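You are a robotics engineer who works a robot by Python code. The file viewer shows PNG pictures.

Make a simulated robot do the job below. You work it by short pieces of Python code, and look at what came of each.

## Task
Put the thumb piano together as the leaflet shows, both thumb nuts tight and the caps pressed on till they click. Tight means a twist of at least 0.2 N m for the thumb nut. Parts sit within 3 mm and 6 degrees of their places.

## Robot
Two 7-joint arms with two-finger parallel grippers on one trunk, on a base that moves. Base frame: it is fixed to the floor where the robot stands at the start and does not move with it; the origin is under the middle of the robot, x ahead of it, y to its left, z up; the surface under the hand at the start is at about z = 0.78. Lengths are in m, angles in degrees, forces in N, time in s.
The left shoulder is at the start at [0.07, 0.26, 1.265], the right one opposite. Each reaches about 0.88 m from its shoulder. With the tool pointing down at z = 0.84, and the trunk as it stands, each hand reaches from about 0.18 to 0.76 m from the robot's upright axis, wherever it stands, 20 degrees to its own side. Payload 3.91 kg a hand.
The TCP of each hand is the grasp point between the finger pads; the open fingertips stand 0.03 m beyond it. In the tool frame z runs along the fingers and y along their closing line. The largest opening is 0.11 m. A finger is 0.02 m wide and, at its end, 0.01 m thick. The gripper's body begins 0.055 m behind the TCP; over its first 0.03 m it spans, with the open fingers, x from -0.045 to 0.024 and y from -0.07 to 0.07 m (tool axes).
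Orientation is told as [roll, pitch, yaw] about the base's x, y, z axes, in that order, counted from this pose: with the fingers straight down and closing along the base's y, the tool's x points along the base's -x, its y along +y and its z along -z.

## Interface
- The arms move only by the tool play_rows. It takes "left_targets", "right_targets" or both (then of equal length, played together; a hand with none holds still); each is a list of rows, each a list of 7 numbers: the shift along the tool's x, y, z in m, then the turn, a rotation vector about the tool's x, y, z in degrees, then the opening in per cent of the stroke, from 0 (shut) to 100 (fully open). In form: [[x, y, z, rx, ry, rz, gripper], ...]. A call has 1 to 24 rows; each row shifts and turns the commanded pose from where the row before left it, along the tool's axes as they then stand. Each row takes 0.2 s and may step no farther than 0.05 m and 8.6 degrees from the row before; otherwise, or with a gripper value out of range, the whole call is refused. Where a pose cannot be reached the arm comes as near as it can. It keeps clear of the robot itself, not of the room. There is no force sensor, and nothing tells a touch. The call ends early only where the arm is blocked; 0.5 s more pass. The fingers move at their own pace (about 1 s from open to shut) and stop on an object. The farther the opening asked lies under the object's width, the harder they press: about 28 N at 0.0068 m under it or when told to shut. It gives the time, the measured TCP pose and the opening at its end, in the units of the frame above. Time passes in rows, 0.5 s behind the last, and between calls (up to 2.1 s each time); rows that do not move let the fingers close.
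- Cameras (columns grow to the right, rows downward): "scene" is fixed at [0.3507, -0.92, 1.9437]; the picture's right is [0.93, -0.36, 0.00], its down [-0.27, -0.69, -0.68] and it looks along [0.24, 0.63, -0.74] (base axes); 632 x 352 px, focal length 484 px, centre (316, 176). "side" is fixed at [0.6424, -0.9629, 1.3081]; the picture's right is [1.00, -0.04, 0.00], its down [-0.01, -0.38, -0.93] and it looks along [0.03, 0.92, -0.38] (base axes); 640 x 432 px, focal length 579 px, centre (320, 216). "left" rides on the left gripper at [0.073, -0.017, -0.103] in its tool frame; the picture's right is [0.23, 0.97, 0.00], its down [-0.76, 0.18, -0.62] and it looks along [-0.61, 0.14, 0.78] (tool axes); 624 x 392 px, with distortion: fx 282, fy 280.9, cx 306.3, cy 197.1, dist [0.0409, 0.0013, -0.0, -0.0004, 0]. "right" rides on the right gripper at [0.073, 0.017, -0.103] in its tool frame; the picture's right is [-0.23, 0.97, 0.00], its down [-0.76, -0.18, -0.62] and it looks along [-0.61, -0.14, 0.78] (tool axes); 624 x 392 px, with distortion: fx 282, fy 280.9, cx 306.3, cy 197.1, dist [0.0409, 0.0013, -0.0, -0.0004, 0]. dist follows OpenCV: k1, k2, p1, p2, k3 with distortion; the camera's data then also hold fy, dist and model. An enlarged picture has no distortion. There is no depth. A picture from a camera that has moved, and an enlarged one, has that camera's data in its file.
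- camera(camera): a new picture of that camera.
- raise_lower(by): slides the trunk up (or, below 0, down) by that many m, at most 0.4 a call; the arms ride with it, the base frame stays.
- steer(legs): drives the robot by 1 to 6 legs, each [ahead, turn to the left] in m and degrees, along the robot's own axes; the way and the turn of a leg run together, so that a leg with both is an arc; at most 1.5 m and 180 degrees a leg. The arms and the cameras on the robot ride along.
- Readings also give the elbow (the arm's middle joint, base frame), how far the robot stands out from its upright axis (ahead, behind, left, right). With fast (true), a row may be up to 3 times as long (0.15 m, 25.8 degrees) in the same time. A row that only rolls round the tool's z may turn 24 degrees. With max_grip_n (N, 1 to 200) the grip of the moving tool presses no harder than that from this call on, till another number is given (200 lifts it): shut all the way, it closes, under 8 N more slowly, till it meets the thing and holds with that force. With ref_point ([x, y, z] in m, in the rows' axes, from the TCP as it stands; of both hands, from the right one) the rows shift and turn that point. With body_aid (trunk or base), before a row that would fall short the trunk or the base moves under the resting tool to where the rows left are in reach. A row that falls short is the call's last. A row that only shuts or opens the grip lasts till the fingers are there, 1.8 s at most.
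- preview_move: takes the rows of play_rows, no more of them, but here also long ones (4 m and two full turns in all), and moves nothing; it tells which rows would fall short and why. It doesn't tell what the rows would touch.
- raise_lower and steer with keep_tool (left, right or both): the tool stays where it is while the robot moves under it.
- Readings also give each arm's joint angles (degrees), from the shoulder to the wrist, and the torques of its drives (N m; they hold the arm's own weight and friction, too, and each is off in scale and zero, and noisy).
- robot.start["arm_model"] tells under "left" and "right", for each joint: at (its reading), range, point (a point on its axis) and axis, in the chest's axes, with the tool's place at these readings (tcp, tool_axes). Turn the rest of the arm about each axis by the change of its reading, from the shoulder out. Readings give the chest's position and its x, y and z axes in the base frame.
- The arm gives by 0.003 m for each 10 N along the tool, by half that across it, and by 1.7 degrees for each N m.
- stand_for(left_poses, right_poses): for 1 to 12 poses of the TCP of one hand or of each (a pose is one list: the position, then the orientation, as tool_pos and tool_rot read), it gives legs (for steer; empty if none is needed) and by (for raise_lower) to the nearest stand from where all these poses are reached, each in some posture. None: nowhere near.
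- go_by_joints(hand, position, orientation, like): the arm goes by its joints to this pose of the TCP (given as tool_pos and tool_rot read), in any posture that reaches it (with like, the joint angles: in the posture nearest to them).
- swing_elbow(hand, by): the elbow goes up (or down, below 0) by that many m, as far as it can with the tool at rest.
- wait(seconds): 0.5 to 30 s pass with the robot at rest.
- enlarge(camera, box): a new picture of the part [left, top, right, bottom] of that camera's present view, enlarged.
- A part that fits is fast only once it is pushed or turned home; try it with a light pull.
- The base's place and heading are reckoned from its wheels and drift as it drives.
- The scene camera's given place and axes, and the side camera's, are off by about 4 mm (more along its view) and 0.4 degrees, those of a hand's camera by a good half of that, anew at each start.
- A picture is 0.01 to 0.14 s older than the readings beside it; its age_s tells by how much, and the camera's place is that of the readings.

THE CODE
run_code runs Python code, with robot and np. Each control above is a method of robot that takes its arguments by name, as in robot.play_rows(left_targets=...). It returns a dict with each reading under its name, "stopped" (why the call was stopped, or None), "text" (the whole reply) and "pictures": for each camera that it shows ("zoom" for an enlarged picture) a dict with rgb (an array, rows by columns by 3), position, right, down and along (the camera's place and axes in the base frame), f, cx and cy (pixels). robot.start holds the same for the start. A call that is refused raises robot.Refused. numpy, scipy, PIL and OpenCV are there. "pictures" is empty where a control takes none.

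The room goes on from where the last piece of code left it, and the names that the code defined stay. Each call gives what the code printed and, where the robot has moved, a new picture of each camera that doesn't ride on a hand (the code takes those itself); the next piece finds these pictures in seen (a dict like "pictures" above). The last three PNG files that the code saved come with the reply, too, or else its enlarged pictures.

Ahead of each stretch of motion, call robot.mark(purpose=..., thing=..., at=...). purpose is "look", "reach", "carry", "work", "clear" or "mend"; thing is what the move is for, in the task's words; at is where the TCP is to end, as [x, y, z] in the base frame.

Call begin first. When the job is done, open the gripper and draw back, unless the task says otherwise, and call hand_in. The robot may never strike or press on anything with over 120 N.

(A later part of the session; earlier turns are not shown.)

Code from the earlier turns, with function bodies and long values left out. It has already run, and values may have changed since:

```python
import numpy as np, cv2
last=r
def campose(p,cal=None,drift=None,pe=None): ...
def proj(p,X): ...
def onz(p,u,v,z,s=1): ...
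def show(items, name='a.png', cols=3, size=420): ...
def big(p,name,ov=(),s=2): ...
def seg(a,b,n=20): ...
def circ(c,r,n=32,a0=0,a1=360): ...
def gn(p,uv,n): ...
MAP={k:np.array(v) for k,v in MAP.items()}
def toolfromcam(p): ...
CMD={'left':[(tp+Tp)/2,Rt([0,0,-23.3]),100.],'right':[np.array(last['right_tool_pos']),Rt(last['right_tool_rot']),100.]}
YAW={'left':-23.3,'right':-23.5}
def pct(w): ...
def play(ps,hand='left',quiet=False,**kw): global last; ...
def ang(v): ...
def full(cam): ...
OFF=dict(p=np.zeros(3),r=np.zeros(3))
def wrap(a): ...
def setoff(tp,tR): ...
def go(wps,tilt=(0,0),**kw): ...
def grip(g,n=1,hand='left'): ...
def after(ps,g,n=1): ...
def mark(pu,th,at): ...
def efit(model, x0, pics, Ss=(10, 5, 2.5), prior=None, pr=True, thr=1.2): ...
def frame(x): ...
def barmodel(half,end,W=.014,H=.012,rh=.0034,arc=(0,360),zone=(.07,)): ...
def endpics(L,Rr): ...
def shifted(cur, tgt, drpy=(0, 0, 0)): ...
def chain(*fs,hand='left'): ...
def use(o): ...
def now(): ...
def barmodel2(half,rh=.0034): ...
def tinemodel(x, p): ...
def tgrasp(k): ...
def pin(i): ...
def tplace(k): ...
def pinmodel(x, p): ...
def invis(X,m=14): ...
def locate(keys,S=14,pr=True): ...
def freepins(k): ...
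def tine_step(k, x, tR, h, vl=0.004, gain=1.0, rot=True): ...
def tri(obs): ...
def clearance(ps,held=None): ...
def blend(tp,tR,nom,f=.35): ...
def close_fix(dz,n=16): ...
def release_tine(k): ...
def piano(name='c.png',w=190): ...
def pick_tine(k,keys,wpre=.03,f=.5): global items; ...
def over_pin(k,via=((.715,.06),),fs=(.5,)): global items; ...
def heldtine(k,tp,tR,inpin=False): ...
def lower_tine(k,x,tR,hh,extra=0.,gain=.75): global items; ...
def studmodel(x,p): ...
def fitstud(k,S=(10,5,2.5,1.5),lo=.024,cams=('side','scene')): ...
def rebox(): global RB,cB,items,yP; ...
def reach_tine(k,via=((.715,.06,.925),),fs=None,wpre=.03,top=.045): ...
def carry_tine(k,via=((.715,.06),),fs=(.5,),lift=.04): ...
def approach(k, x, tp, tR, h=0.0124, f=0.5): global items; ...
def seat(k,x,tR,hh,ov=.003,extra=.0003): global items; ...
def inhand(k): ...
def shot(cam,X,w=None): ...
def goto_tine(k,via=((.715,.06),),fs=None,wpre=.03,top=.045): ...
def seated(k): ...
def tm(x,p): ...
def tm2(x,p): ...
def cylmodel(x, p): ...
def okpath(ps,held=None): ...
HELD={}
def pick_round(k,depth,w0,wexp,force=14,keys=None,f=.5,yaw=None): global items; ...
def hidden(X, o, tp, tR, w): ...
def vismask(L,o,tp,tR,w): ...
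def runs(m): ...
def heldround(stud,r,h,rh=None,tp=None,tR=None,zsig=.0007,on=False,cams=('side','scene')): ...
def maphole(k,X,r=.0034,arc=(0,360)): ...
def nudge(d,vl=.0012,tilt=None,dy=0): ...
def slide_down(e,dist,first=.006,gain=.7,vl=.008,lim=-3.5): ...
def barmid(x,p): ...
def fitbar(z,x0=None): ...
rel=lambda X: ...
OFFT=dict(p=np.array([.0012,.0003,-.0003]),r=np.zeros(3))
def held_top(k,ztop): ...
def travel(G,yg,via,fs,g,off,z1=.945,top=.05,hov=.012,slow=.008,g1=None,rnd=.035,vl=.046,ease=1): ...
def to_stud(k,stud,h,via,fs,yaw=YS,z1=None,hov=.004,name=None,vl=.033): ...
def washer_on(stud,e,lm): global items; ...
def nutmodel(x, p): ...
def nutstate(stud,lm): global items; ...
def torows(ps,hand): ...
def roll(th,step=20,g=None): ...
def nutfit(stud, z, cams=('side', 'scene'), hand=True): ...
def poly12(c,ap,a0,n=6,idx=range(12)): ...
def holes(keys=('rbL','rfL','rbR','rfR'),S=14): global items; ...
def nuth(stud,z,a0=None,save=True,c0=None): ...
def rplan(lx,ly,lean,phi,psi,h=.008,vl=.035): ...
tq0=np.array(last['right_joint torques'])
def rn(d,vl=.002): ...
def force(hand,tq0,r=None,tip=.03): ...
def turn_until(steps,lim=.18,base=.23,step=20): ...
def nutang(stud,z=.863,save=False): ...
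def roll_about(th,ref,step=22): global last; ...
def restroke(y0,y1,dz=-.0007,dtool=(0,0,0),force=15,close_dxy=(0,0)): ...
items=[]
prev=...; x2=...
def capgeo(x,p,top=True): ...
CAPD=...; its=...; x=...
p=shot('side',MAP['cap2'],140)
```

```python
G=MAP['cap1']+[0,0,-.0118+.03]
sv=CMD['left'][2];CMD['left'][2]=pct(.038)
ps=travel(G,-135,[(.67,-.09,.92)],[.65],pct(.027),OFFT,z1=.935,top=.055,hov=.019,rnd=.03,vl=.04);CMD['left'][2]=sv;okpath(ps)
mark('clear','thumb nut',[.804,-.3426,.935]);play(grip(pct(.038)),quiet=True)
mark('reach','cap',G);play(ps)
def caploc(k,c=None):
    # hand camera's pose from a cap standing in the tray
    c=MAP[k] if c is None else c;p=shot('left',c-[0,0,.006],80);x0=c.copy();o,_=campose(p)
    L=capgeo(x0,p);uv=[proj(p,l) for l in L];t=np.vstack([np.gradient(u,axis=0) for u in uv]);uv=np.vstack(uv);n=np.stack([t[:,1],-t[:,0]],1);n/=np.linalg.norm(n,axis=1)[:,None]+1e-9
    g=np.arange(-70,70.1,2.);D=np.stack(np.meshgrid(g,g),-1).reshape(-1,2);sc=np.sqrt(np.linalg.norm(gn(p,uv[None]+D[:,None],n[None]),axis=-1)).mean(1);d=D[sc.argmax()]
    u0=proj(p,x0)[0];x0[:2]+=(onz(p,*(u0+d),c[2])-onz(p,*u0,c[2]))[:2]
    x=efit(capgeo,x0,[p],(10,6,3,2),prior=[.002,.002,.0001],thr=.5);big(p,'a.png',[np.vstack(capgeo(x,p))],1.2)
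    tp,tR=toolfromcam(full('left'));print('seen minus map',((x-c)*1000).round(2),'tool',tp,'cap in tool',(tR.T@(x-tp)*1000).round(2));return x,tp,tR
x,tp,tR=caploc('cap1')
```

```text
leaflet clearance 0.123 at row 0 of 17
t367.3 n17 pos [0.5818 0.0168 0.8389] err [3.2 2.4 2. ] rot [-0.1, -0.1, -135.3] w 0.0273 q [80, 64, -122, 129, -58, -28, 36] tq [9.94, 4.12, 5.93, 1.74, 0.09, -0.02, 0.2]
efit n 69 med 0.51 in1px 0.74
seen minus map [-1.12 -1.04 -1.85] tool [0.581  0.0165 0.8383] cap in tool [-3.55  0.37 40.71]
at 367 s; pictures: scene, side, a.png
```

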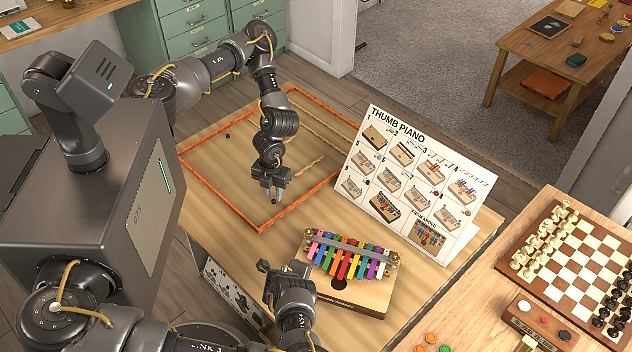

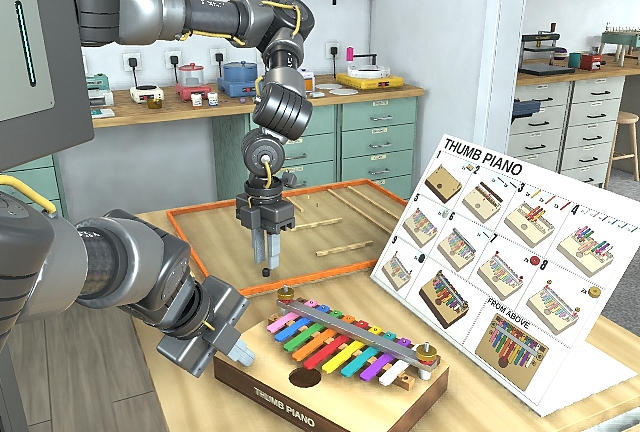

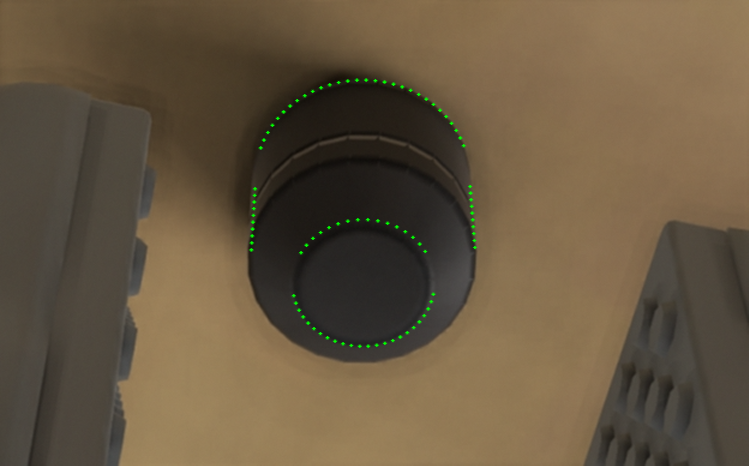

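```python
def capgeoH(c,p):
    o,_=campose(p);c=np.array(c[:3]);a=ang(o-c);n=np.array([-np.sin(np.radians(a)),np.cos(np.radians(a)),0]);z=np.array([0,0,1.]);r=.00695
    return [circ(c-z*.003,r,40,a+95,a+265),circ(c-z*.0138,.0069,30,a-70,a+70),seg(c+n*r-z*.004,c+n*r-z*.0125,8),seg(c-n*r-z*.004,c-n*r-z*.0125,8),circ(c,.004,24,a+5,a+355)]
def caploc(k,c=None,name='a.png'):
    c=MAP[k].copy() if c is None else c;p=shot('left',c-[0,0,.006],80);x0=c.copy();o,_=campose(p);tp,tR=toolfromcam(full('left'))
    vis=[runs(m) for m in vismask(capgeoH(c,p),o,tp,tR,last['left_gripper_width'])];m=lambda x,p:[l[i] for l,rs in zip(capgeoH(np.r_[x[:2],c[2]],p),vis) for i in rs]
    uv=[proj(p,l) for l in m(x0,p)];t=np.vstack([np.gradient(u,axis=0) for u in uv]);uv=np.vstack(uv);n=np.stack([t[:,1],-t[:,0]],1);n/=np.linalg.norm(n,axis=1)[:,None]+1e-9
    g=np.arange(-70,70.1,2.);D=np.stack(np.meshgrid(g,g),-1).reshape(-1,2);sc=np.sqrt(np.linalg.norm(gn(p,uv[None]+D[:,None],n[None]),axis=-1)).mean(1);d=D[sc.argmax()]
    u0=proj(p,x0)[0];x0[:2]+=(onz(p,*(u0+d),c[2])-onz(p,*u0,c[2]))[:2]
    x=np.r_[efit(m,x0[:2],[p],(8,5,3),prior=[.002,.002],thr=.4),c[2]];big(p,name,[np.vstack(m(x,p))],1.2)
    print('seen minus map',((x-c)*1000).round(2),'tool',tp,'cap in tool',(tR.T@(x-tp)*1000).round(2));return x,tp,tR
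x,tp,tR=caploc('cap1')
```

```text
efit n 105 med 0.7 in1px 0.65
seen minus map [-0.74 -0.32  0.  ] tool [0.581  0.0165 0.8383] cap in tool [-2.78  0.12 38.86]
at 367 s; pictures: a.png
```

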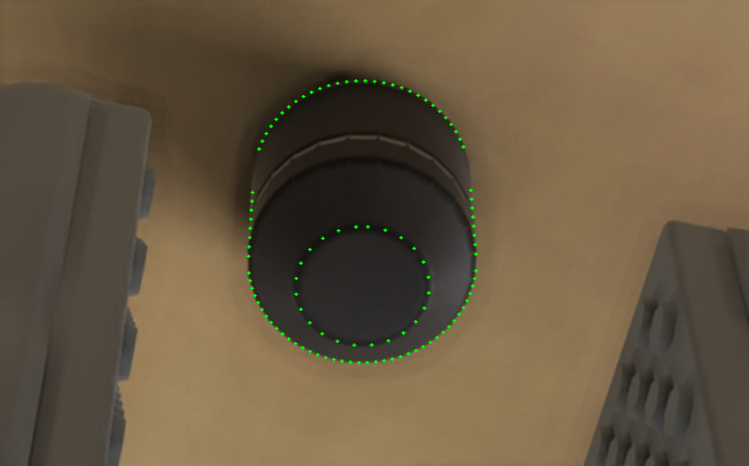

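```python
def pick_cap(k,x,tp,tR,depth=.0115,force=15,f=.65):
    blend(tp-(x-MAP[k]),tR,OFFT,f);G=MAP[k]+[0,0,.03-depth];yaw=YAW['left']+OFF['r'][2]
    play(go([(G+[0,0,.007],yaw,pct(.027)),(G,yaw,pct(.027))],vl=.005,ease=0))
    x,tp,tR=caploc(k);e=tR.T@(x-tp)*1000
    if abs(e[2]-(30-depth*1000))>2 or abs(e[1])>2.5 or abs(e[0])>3: raise RuntimeError('off')
    play(grip(0),max_grip_n=force)
    if abs(last['left_gripper_width']-.0135)>.002: raise RuntimeError('grip width')
    x,tp,tR=caploc(k,name='b.png');HELD['top']=tR.T@(x-tp);HELD['k']=k
pick_cap('cap1',x,tp,tR)
```

```text
t368.5 n4 pos [0.5801 0.015  0.8176] err [2.8 1.9 0.4] rot [-0.2, -0.1, -135.3] w 0.0273 q [76, 63, -123, 126, -54, -30, 33] tq [10.49, 4.86, 5.51, 2.01, 0.05, -0.2, 0.23]
efit n 104 med 0.64 in1px 0.62
seen minus map [ 0.09 -0.33  0.  ] tool [0.58   0.0152 0.8185] cap in tool [-0.69  0.5  19.09]
t369.7 n1 pos [0.5802 0.0148 0.818 ] err [2.9 1.7 0.8] rot [0.0, 0.1, -135.3] w 0.0132 q [76, 63, -123, 126, -54, -30, 33] tq [10.9, 3.84, 5.97, 1.93, -0.06, -0.11, 0.28]
efit n 71 med 0.91 in1px 0.55
seen minus map [-0.26 -0.3   0.  ] tool [0.5797 0.015  0.8186] cap in tool [-0.54  0.26 19.15]
at 370 s; pictures: scene, side, a.png, b.png
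```

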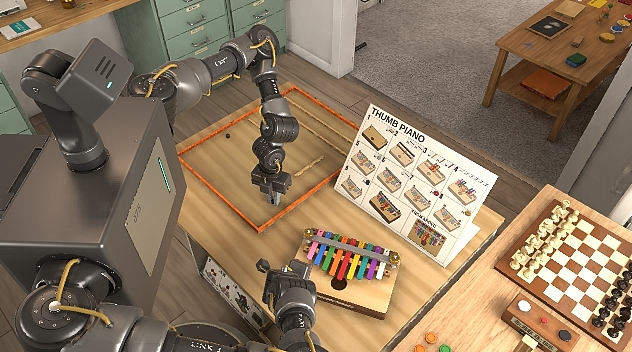

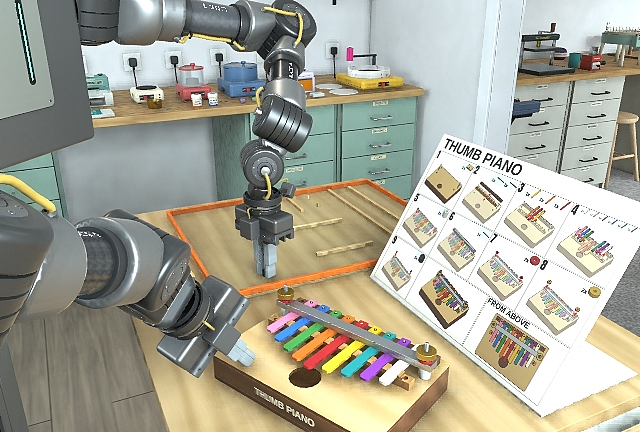

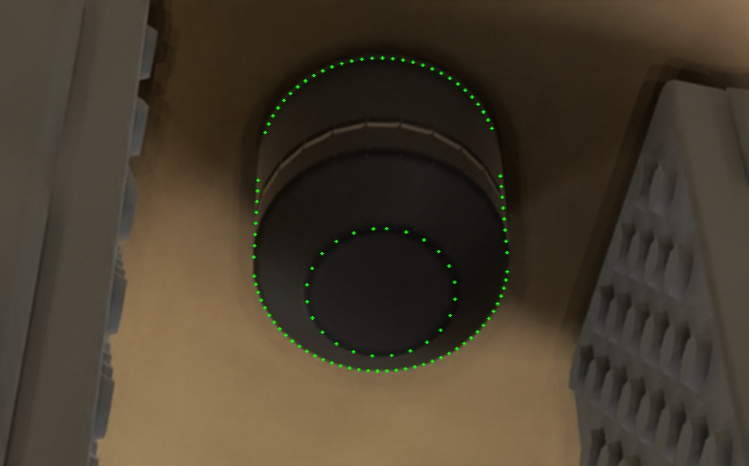

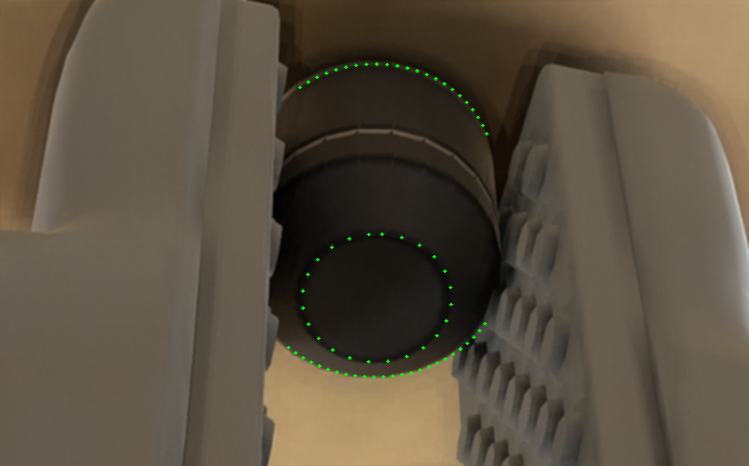

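```python
to_stud('cap1','studL',.0138,[(.612,-.10,.925)],[.6],yaw=-90,z1=.875,name='cap',hov=.0035)
def heldcap(stud,lm,zsig=.002,S=(8,5,3,2),cams=('side','scene'),loc=True):
    global items
    items=[]
    if loc: tp,tR=locate(lm,16)
    else: tp,tR=toolfromcam(full('left'))
    show(items,'a.png',2,220) if items else None
    top=tp+tR@HELD['top'];w=last['left_gripper_width'];ps=[shot('left',top-[0,0,.006],90)]+[shot(c,top-[0,0,.007],60) for c in cams]
    geo=lambda x,p:capgeoH(x,p) if p['cam']=='left' else capgeo(x,p)
    for p in ps: p['vis']=[runs(m) for m in vismask(geo(top,p),campose(p)[0],tp,tR,w)]
    m=lambda x,p:[l[i] for l,rs in zip(geo(x,p),p['vis']) for i in rs]
    use_=[p for p in ps if sum(len(i) for rs in p['vis'] for i in rs)>6]
    x=efit(m,top,use_,S,prior=[.002,.002,zsig],pr=False,thr=.5);HELD['top']=tR.T@(x-tp);e=x-[0,0,.0138]-MAP[stud]
    print('in hand',(HELD['top']*1000).round(2),'bottom centre vs stud tip',(e*1000).round(2),'top z %.2f'%(x[2]*1000))
    show([(p,x-[0,0,.009],190 if p['cam']=='left' else 110 if p['cam']=='side' else 70,([np.vstack(m(x,p))[::2]] if any(p is q for q in use_) else [])+[circ(MAP[stud],.0018,8)],p['cam']) for p in ps],'b.png',3,420)
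    return x,e
x,e=heldcap('studL',['rbL','rfL'])
```

```text
leaflet clearance 0.167 at row 0 of 14
t372.9 n14 pos [ 0.619  -0.1814  0.9115] err [ 0.3  1.2 -0.2] rot [0.1, -0.3, -90.1] w 0.0132 q [92, 32, -115, 123, -68, -11, 111] tq [16.76, 0.98, 7.52, 0.12, 0.07, -0.18, 0.23]
loc ['rbL', 'rfL'] [ 0.34 -0.09 -0.17] [-0.03  0.01  0.2 ] maxres 5.9
tool [ 0.6202 -0.1811  0.9116] [  0.07  -0.3  -89.94] minus cmd [ 1.49  1.49 -0.09]
in hand [-0.07 -0.08 18.42] bottom centre vs stud tip [-0.43  1.06  5.14] top z 893.22
at 373 s; pictures: scene, side, a.png, b.png
```

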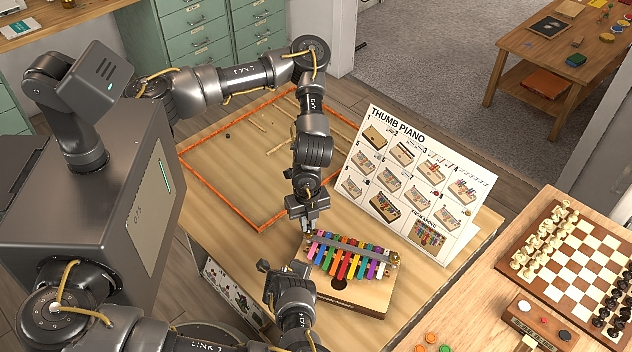

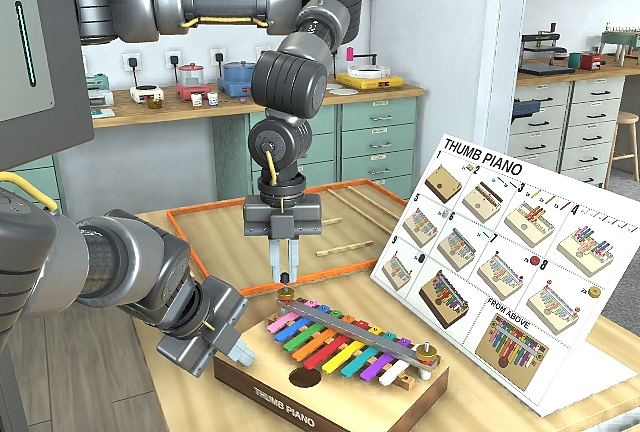

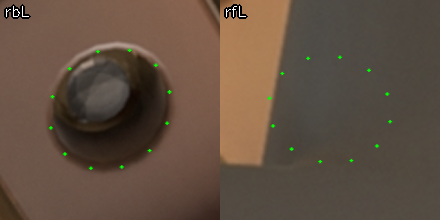

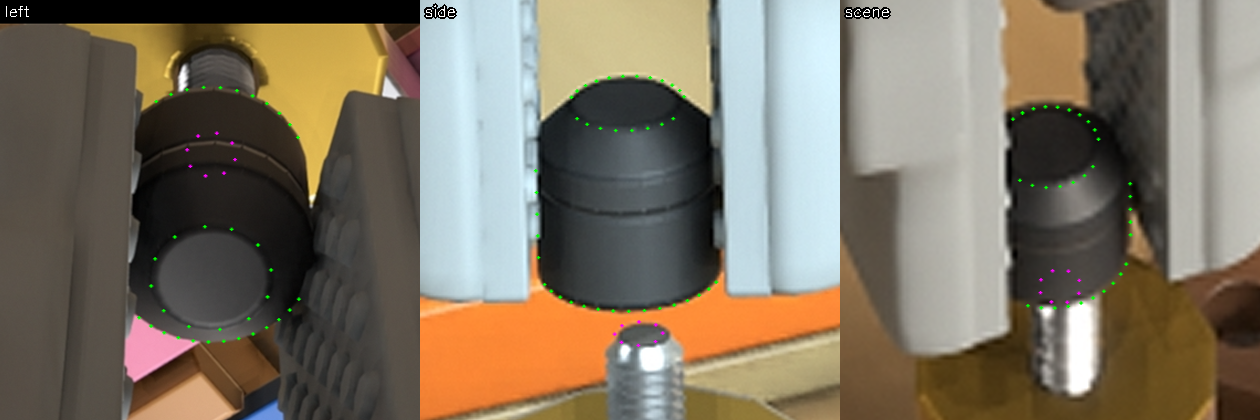

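```python
def studnow(k):
    ps=[shot(c,MAP[k]-[0,0,.006],60) for c in('side','scene')]
    for p in ps: p['lo']=.009
    m=lambda x,p:studmodel(np.r_[x[:2],MAP[k][2]],p)[:4 if p['cam']=='side' else 2]
    x=np.r_[efit(m,MAP[k][:2],ps,(10,5,2.5,1.5),prior=[.003,.003],pr=False),MAP[k][2]];print(k,'moved',((x-MAP[k])*1000).round(2))
    show([(p,x-[0,0,.004],70,[np.vstack(m(x,p))[::2]],k) for p in ps],'c.png',2,300);return x
xs=studnow('studL');print((x-[0,0,.0138]-xs)*1000)
```

```text
studL moved [ 0.31 -0.31  0.  ]
[-0.7409  1.3643  5.138 ]
at 373 s; pictures: c.png
```

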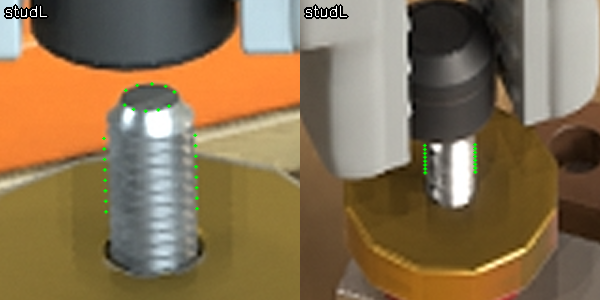

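```python
MAP['studL']=xs;e=x-[0,0,.0138]-xs
tqL=np.array(last['left_joint torques'])
mark('carry','cap',xs+[0,0,.026])
play(chain(lambda:nudge([-e[0]*.8,-e[1]*.8,-.0015],vl=.0012),lambda:nudge([0,0,-(e[2]-.0015+.005)],vl=.002)))
print(force('left',tqL))
x,e=heldcap('studL',None,loc=False)
```

```text
t374.5 n7 pos [ 0.6214 -0.1837  0.9029] err [ 2.1 -0.   1.3] rot [0.1, -0.3, -90.1] w 0.0132 q [91, 32, -116, 121, -68, -12, 110] tq [16.8, 0.58, 7.35, -0.17, 0.08, -0.17, 0.17]
(array([-0.1,  0.1,  0.6]), array([ 0.2 , -0.38, -0.09, -0.23, -0.01,  0.03, -0.06]))
in hand [ 0.08 -0.11 18.22] bottom centre vs stud tip [ 0.11 -0.98 -3.59] top z 884.49
at 375 s; pictures: scene, side, b.png
```

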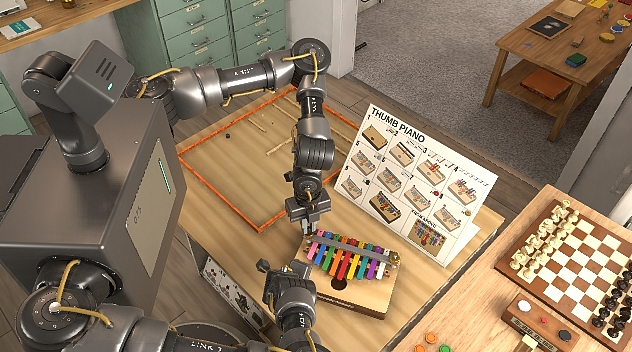

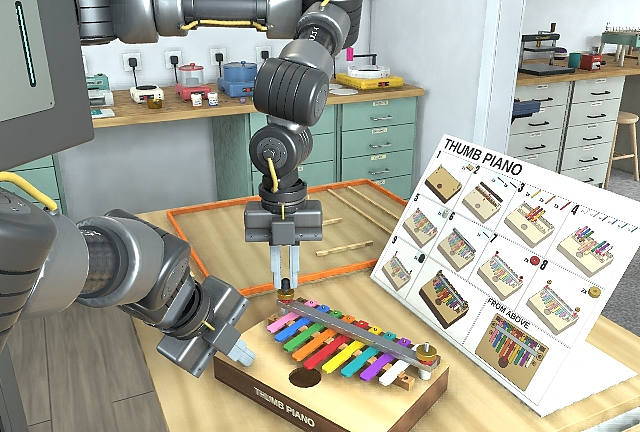

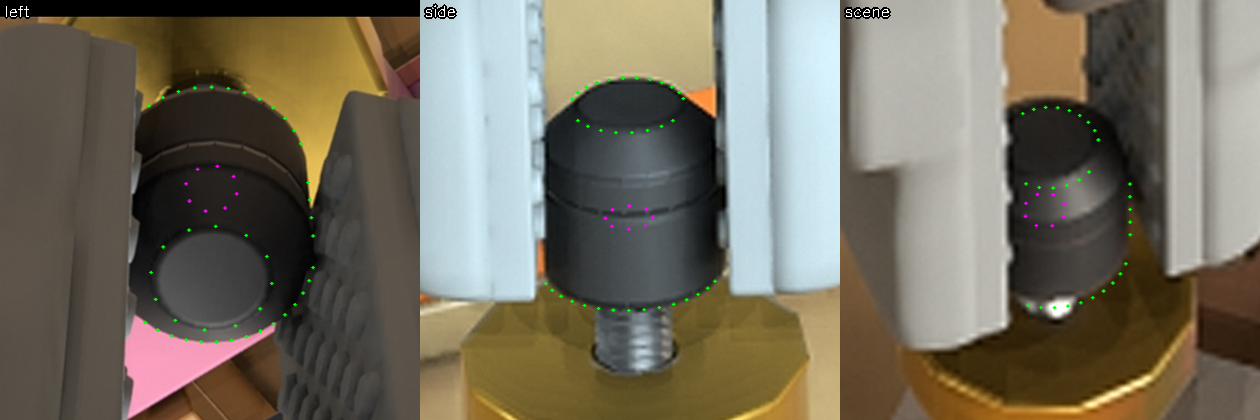

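```python
mark('work','cap',xs+[0,0,.024])
play(nudge([0,0,-.008],vl=.002),max_grip_n=200)
print(force('left',tqL))
x,e=heldcap('studL',None,loc=False,S=(14,8,4,2))
```

```text
t375.7 n5 pos [ 0.6208 -0.1818  0.8976] err [1.5 1.9 4. ] rot [0.2, -0.3, -90.1] w 0.0126 q [90, 32, -116, 121, -68, -13, 110] tq [13.58, -0.1, 5.73, -0.26, 0.51, -0.34, 0.29]
(array([-0. ,  1.7, 10.6]), array([ 0.2 , -0.57, -0.19,  0.19, -0.02, -0.04,  0.06]))
in hand [-0.1   0.03 18.62] bottom centre vs stud tip [-0.27  0.22 -7.92] top z 880.16
at 376 s; pictures: scene, side, b.png
```

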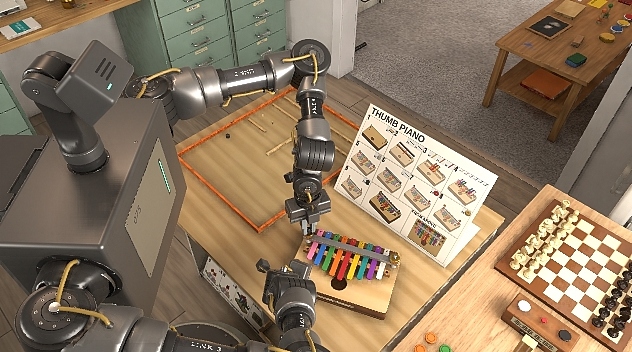

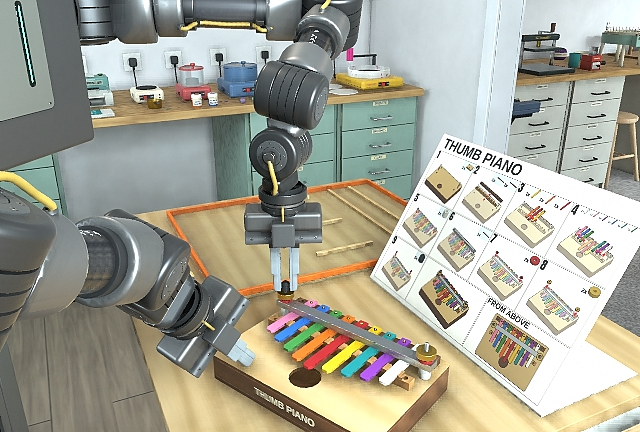

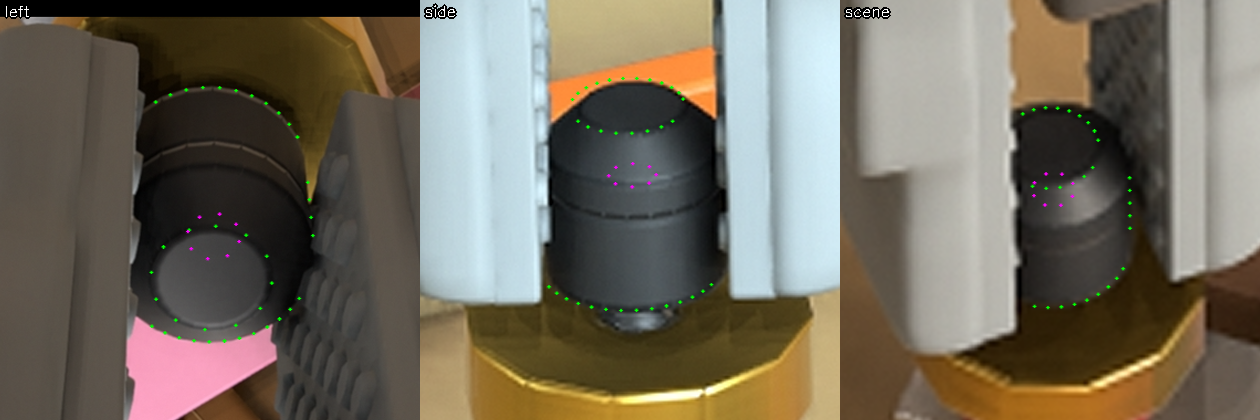

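```python
play(nudge([0,0,-.005],vl=.002))
print(force('left',tqL))
x,e=heldcap('studL',None,loc=False,S=(14,8,4,2))
```

```text
t376.7 n3 pos [ 0.6209 -0.1826  0.8973] err [1.6 1.1 8.7] rot [0.2, 0.0, -90.2] w 0.0131 q [90, 32, -116, 120, -68, -13, 110] tq [10.87, -0.42, 4.08, -0.45, 0.8, -0.18, 0.21]
(array([ 0.8,  2.3, 18.6]), array([ 0.45, -0.54, -0.34,  0.09, -0.  , -0.02, -0.02]))
in hand [ 0.31  0.06 16.41] bottom centre vs stud tip [ 0.1   0.22 -8.1 ] top z 879.98
at 377 s; pictures: scene, side, b.png
```

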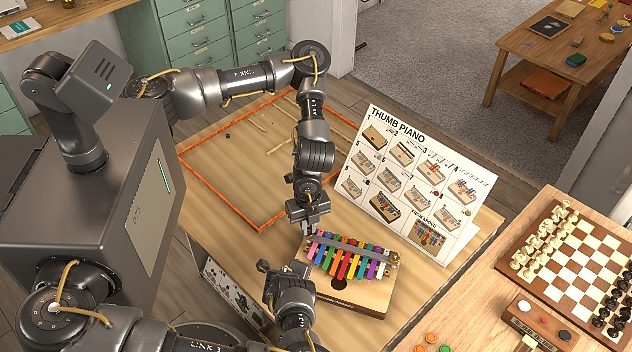

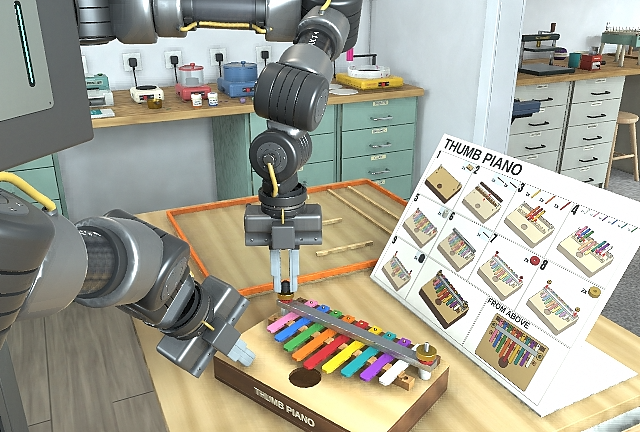

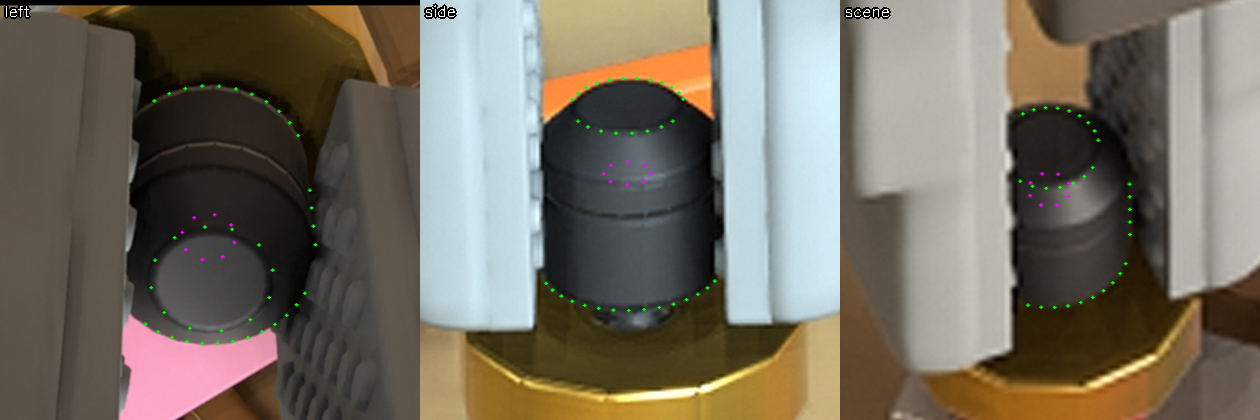

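```python
play(nudge([0,0,.005],vl=.003));print(force('left',tqL))
play(nudge([0,0,.004],vl=.0015),max_grip_n=4);print(force('left',tqL))
x,e=heldcap('studL',None,loc=False,S=(30,14,8,4,2),zsig=.005)
```

```text
t377.2 n2 pos [ 0.6209 -0.1825  0.8973] err [1.6 1.2 3.7] rot [0.1, -0.1, -90.2] w 0.0127 q [90, 32, -116, 121, -68, -13, 110] tq [15.9, 1.68, 6.36, -0.01, -0.35, 0.05, 0.28]
(array([ 0.3, -1.7,  1.8]), array([ 0.15,  0.23, -0.06, -0.22,  0.03,  0.04,  0.05]))
t378.1 n3 pos [ 0.621  -0.1821  0.8978] err [1.7 1.6 0.2] rot [0.0, -0.2, -90.3] w 0.0137 q [90, 32, -116, 121, -68, -13, 110] tq [18.65, 2.1, 7.6, 0.87, -0.75, 0.2, 0.29]
(array([ 0.6, -3.3, -7.3]), array([ 0.16,  0.23, -0.12,  0.03,  0.03,  0.  ,  0.06]))
in hand [-0.17  0.02 16.87] bottom centre vs stud tip [ 0.1   0.29 -8.11] top z 879.98
at 378 s; pictures: scene, side, b.png
```

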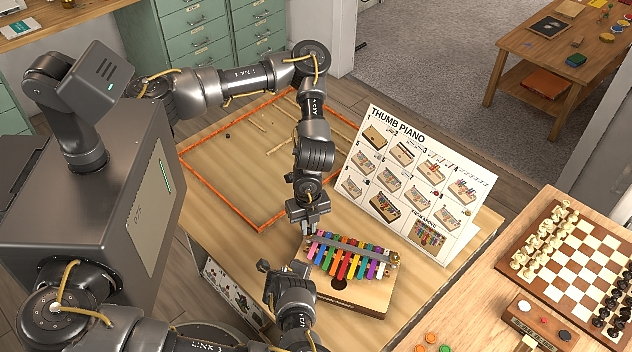

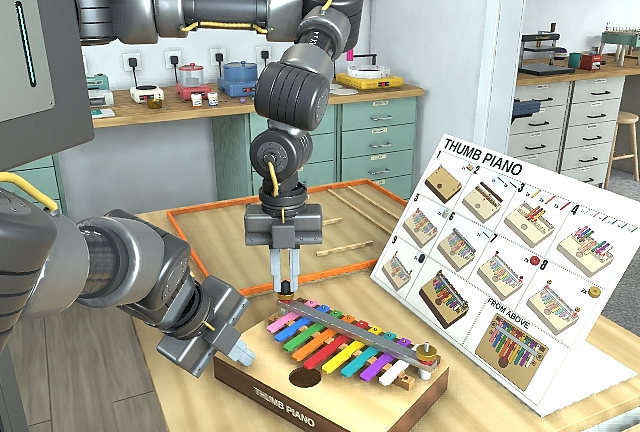

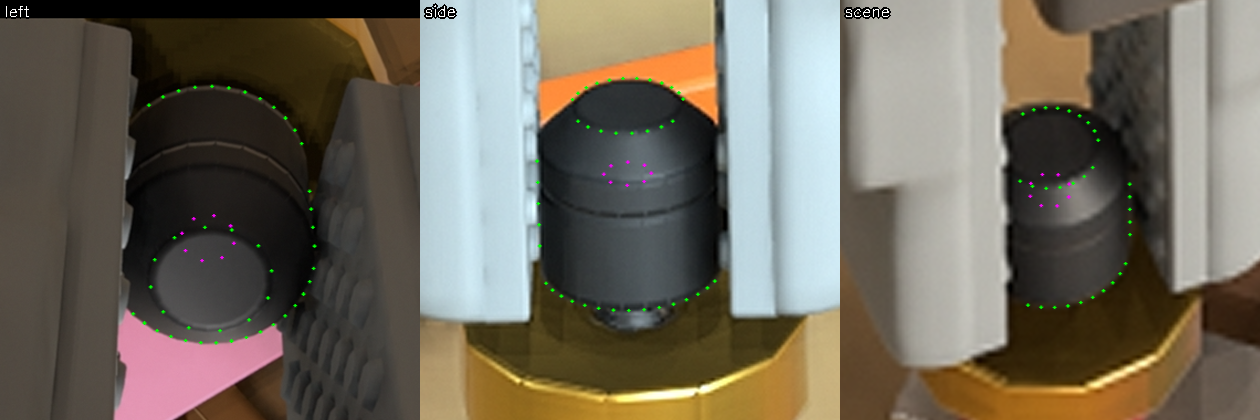

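```python
G=MAP['cap2']+[0,0,-.0115+.03]
sv=CMD['left'][2];CMD['left'][2]=pct(.027)
ps=travel(G,-75,[(.635,-.04,.925),(.575,.17,.895)],[.3,.65],pct(.027),OFFT,z1=.935,top=.055,hov=.019,rnd=.035,vl=.042);CMD['left'][2]=sv;okpath(ps)
mark('clear','cap',[.621,-.1825,.935]);play(grip(pct(.027)),quiet=True,max_grip_n=15)
mark('reach','cap',G);play(ps)
x,tp,tR=caploc('cap2')
p=shot('side',MAP['studL']-[0,0,.008],60);big(p,'b.png',[],1.2)
print(force('right',tq0))
```

```text
leaflet clearance 0.157 at row 4 of 19
t383.3 n19 pos [0.5254 0.3584 0.8363] err [ 3.6  1.2 -0.9] rot [-0.1, -0.4, -75.0] w 0.0266 q [97, 116, -130, 97, -57, -7, 19] tq [-3.64, -2.27, 7.56, -0.9, 0.03, -0.12, 0.21]
efit n 100 med 0.37 in1px 0.83
seen minus map [-1.05 -0.59  0.  ] tool [0.5253 0.359  0.8358] cap in tool [-0.94 -3.78 36.42]
(array([-0.7, -2.5, 10.8]), array([ 0.28,  0.15, -0.01, -0.2 ,  0.01,  0.08,  0.12]))
at 383 s; pictures: scene, side, a.png, b.png
```

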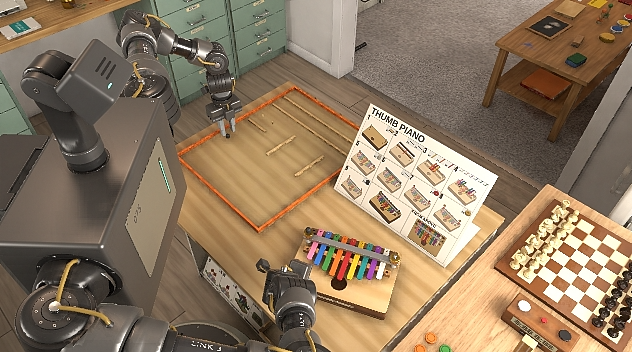

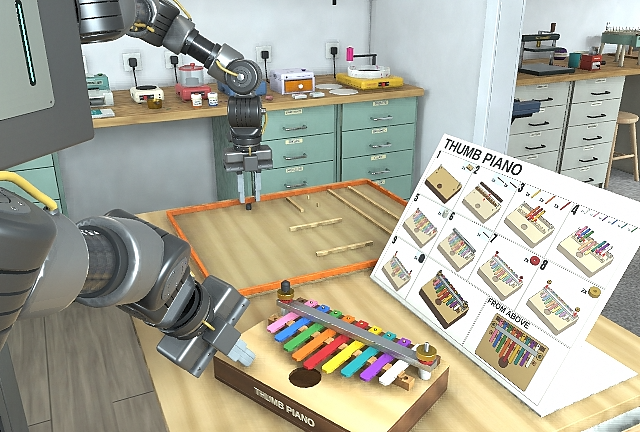

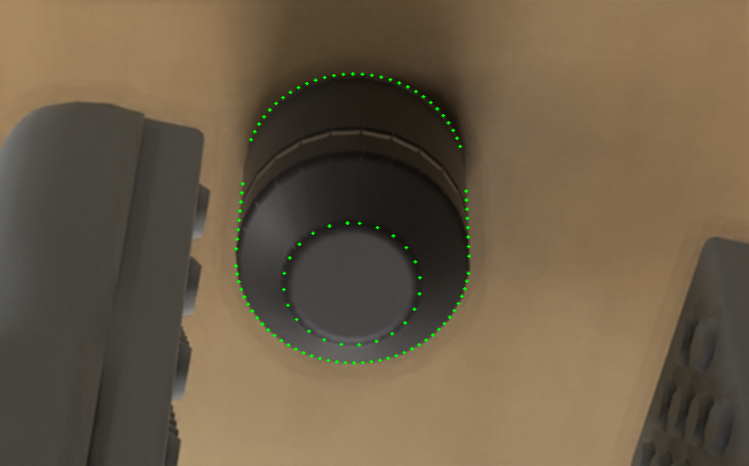

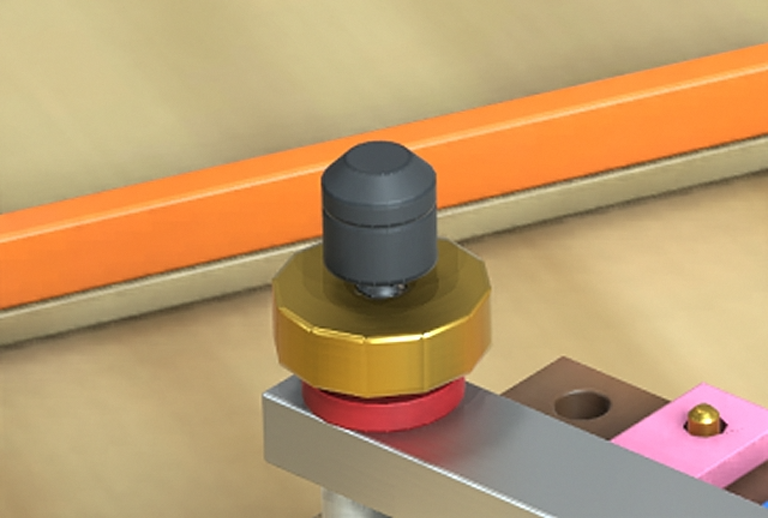

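```python
pick_cap('cap2',x,tp,tR,f=.7)
r=robot.enlarge(camera='side',box=[405,262,485,335]);p=r['pictures']['zoom'];big(p,'c.png',[],1.8)
```

```text
t384.5 n4 pos [0.5227 0.3577 0.8191] err [3.3 2.  0.1] rot [0.2, 0.1, -74.9] w 0.0266 q [99, 115, -135, 96, -54, -8, 19] tq [-3.32, -1.94, 7.15, -0.47, 0.08, -0.19, 0.26]
efit n 105 med 0.62 in1px 0.75
seen minus map [-1.33  0.1   0.  ] tool [0.5222 0.358  0.8188] cap in tool [-0.29 -0.75 19.37]
t385.7 n1 pos [0.5224 0.3576 0.8188] err [ 3.   1.9 -0.2] rot [0.0, 0.4, -75.0] w 0.0139 q [99, 115, -135, 96, -54, -8, 19] tq [-3.88, -3.04, 6.93, -1.07, -0.03, -0.17, 0.29]
efit n 66 med 1.0 in1px 0.5
seen minus map [-0.45 -0.29  0.  ] tool [0.5222 0.3576 0.819 ] cap in tool [-0.63  0.2  19.55]
at 386 s; pictures: scene, side, a.png, b.png, c.png
```

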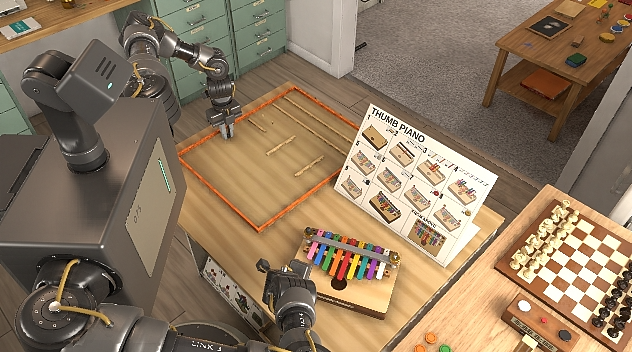

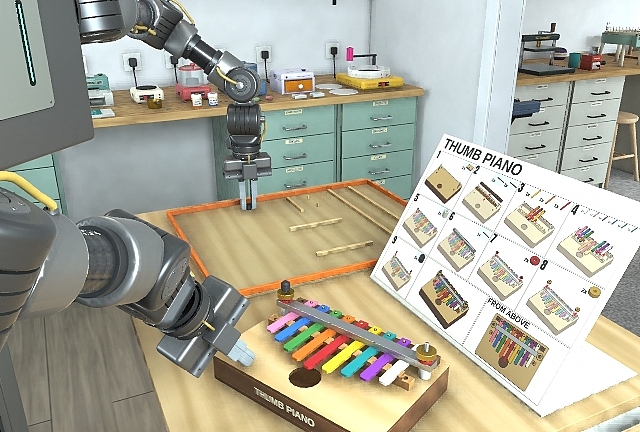

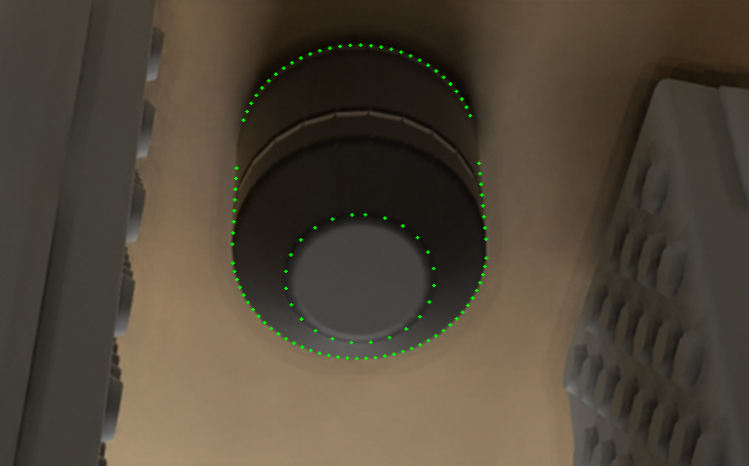

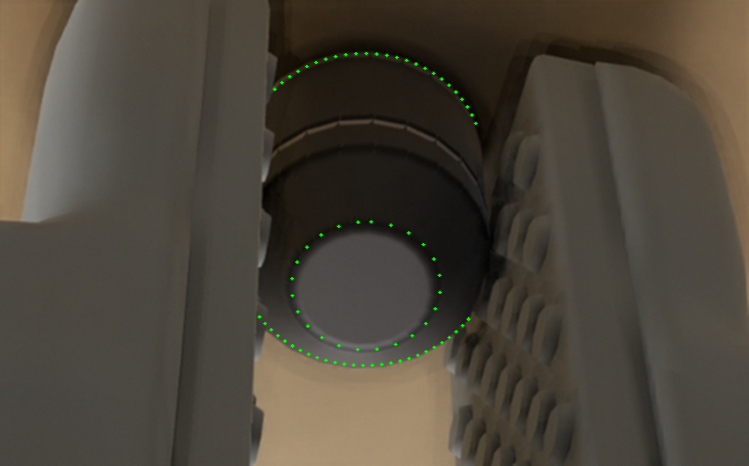

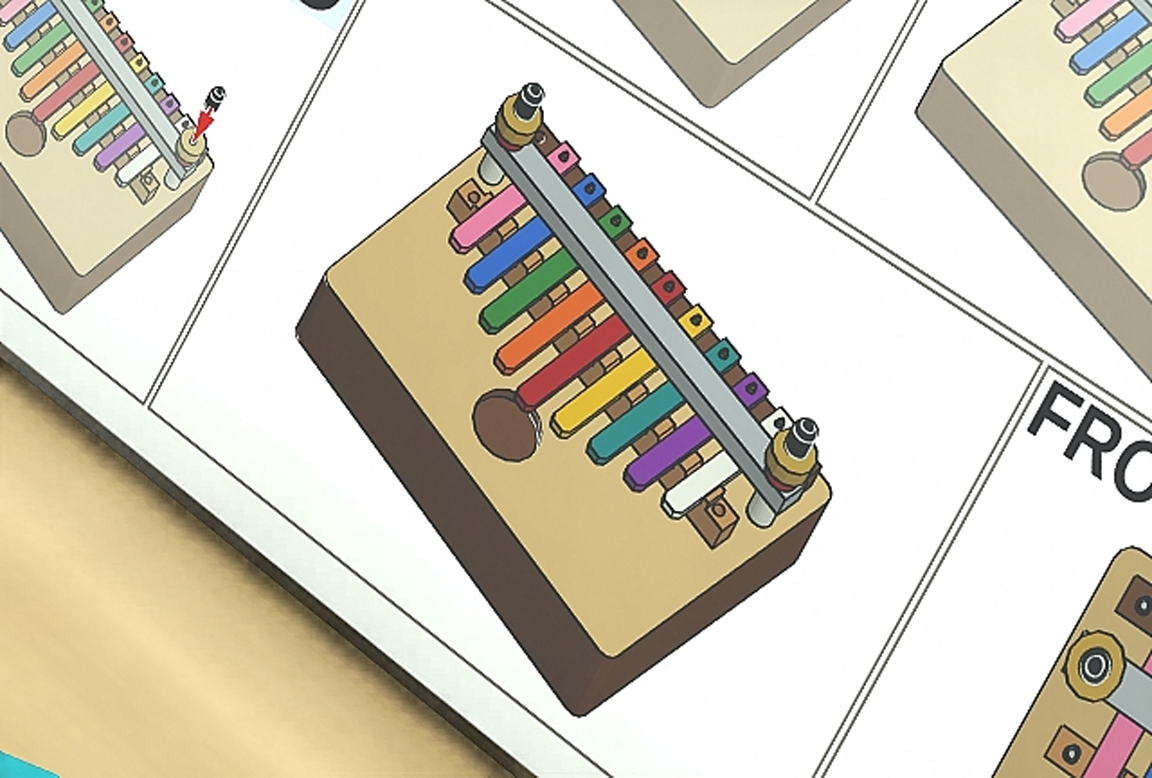

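```python
items=[];x=fitstud('studR',lo=.009);print('studR',((x-MAP['studR'])*1000).round(2));MAP['studR']=x
HELD['top']=HELD['top']+[.0003,0,-.0005]
to_stud('cap2','studR',.0138,[(.605,.15,.90),(.712,-.10,.93)],[.3,.65],yaw=-105,z1=.872,name='cap',hov=.003,vl=.04)
x,e=heldcap('studR',['rbR'])
xs=studnow('studR');print((x-[0,0,.0138]-xs)*1000)
```

```text
studR [-0.08 -0.35 -0.  ]
leaflet clearance 0.113 at row 12 of 26
t390.8 n24 pos [ 0.8025 -0.3425  0.9153] err [-0.1  0.7 -0.6] rot [0.2, 0.0, -105.4] w 0.0139 q [91, 5, -119, 54, -66, 17, 60] tq [23.56, 0.97, 5.71, -3.94, 0.1, -0.18, 0.2]
t391.6 n2 pos [ 0.8039 -0.3424  0.9094] err [ 1.3  0.8 -1.8] rot [0.2, 0.0, -105.3] w 0.0139 q [90, 5, -119, 53, -66, 17, 60] tq [23.99, 1.42, 6.04, -3.26, 0.08, -0.2, 0.22]
loc ['rbR'] [-0.21  0.83 -0.19] [0.01 0.01 0.  ] maxres 0.2
tool [ 0.8035 -0.3411  0.9101] [   0.18    0.01 -105.24] minus cmd [ 0.86  2.12 -1.11]
in hand [-0.32 -0.03 18.82] bottom centre vs stud tip [-0.9   1.38  3.12] top z 891.27
studR moved [-0.11 -0.09  0.  ]
[-0.7892  1.4746  3.1179]
at 392 s; pictures: scene, side, a.png, b.png, c.png
```

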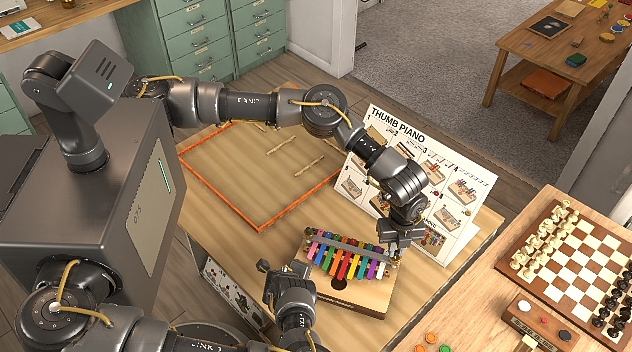

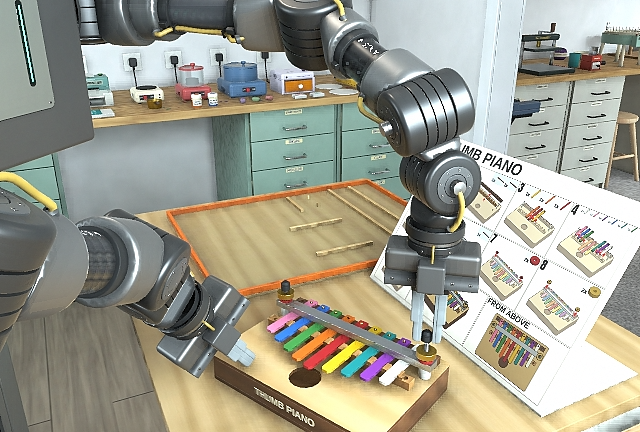

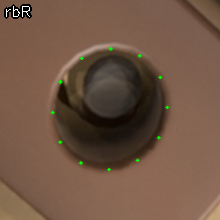

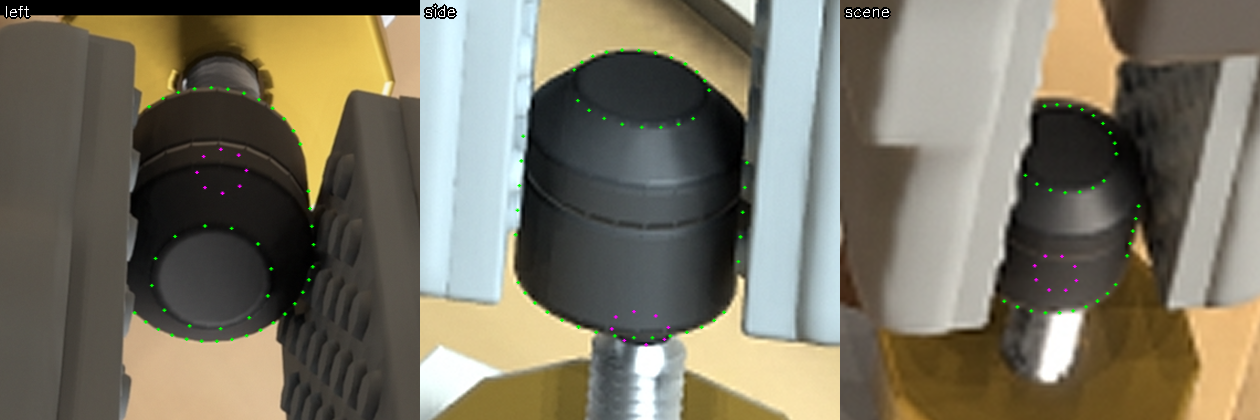

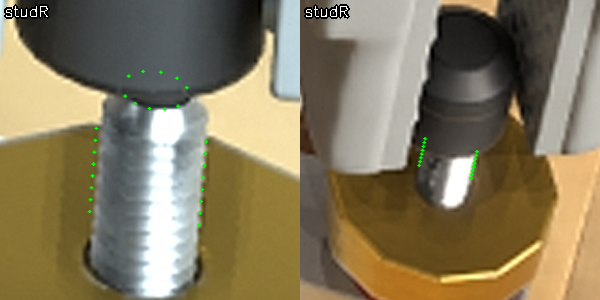

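```python
MAP['studR']=xs;e=x-[0,0,.0138]-xs
tqL=np.array(last['left_joint torques'])
mark('carry','cap',xs+[0,0,.027])
play(chain(lambda:nudge([-e[0]*.7,-e[1]*.7,-.001],vl=.0012),lambda:nudge([0,0,-(e[2]-.001+.005)],vl=.002)))
F,_=force('left',tqL);print(F)
x,e=heldcap('studR',None,loc=False)
if F[2]<4 and e[2]<-.0025:
    mark('work','cap',xs+[0,0,.024])
    play(nudge([0,0,-(.0081+e[2]+.0075)],vl=.0022),max_grip_n=200);print(force('left',tqL))
    x,e=heldcap('studR',None,loc=False,S=(24,14,8,4,2),zsig=.004)
```

```text
t393.0 n6 pos [ 0.8029 -0.3443  0.9027] err [-0.3 -0.1 -0.4] rot [0.2, 0.0, -105.3] w 0.0139 q [89, 4, -120, 52, -65, 17, 60] tq [23.19, 0.96, 6.25, -3.18, 0.07, 0.0, 0.29]
[0.8 0.2 0.6]
in hand [ 0.27 -0.27 17.81] bottom centre vs stud tip [-0.89 -0.84 -3.69] top z 884.46
t394.5 n6 pos [ 0.8048 -0.3437  0.8981] err [1.6 0.5 6.9] rot [0.5, 0.2, -105.3] w 0.013 q [89, 4, -120, 50, -65, 17, 59] tq [14.07, 0.16, 3.72, -0.95, 0.21, 0.35, 0.28]
(array([ 2. ,  1. , 16.6]), array([ 0.27, -0.13, -0.46,  0.01,  0.03,  0.04,  0.06]))
in hand [ 0.25 -0.11 17.92] bottom centre vs stud tip [ 0.2  -0.37 -7.75] top z 880.40
at 395 s; pictures: scene, side, b.png
```

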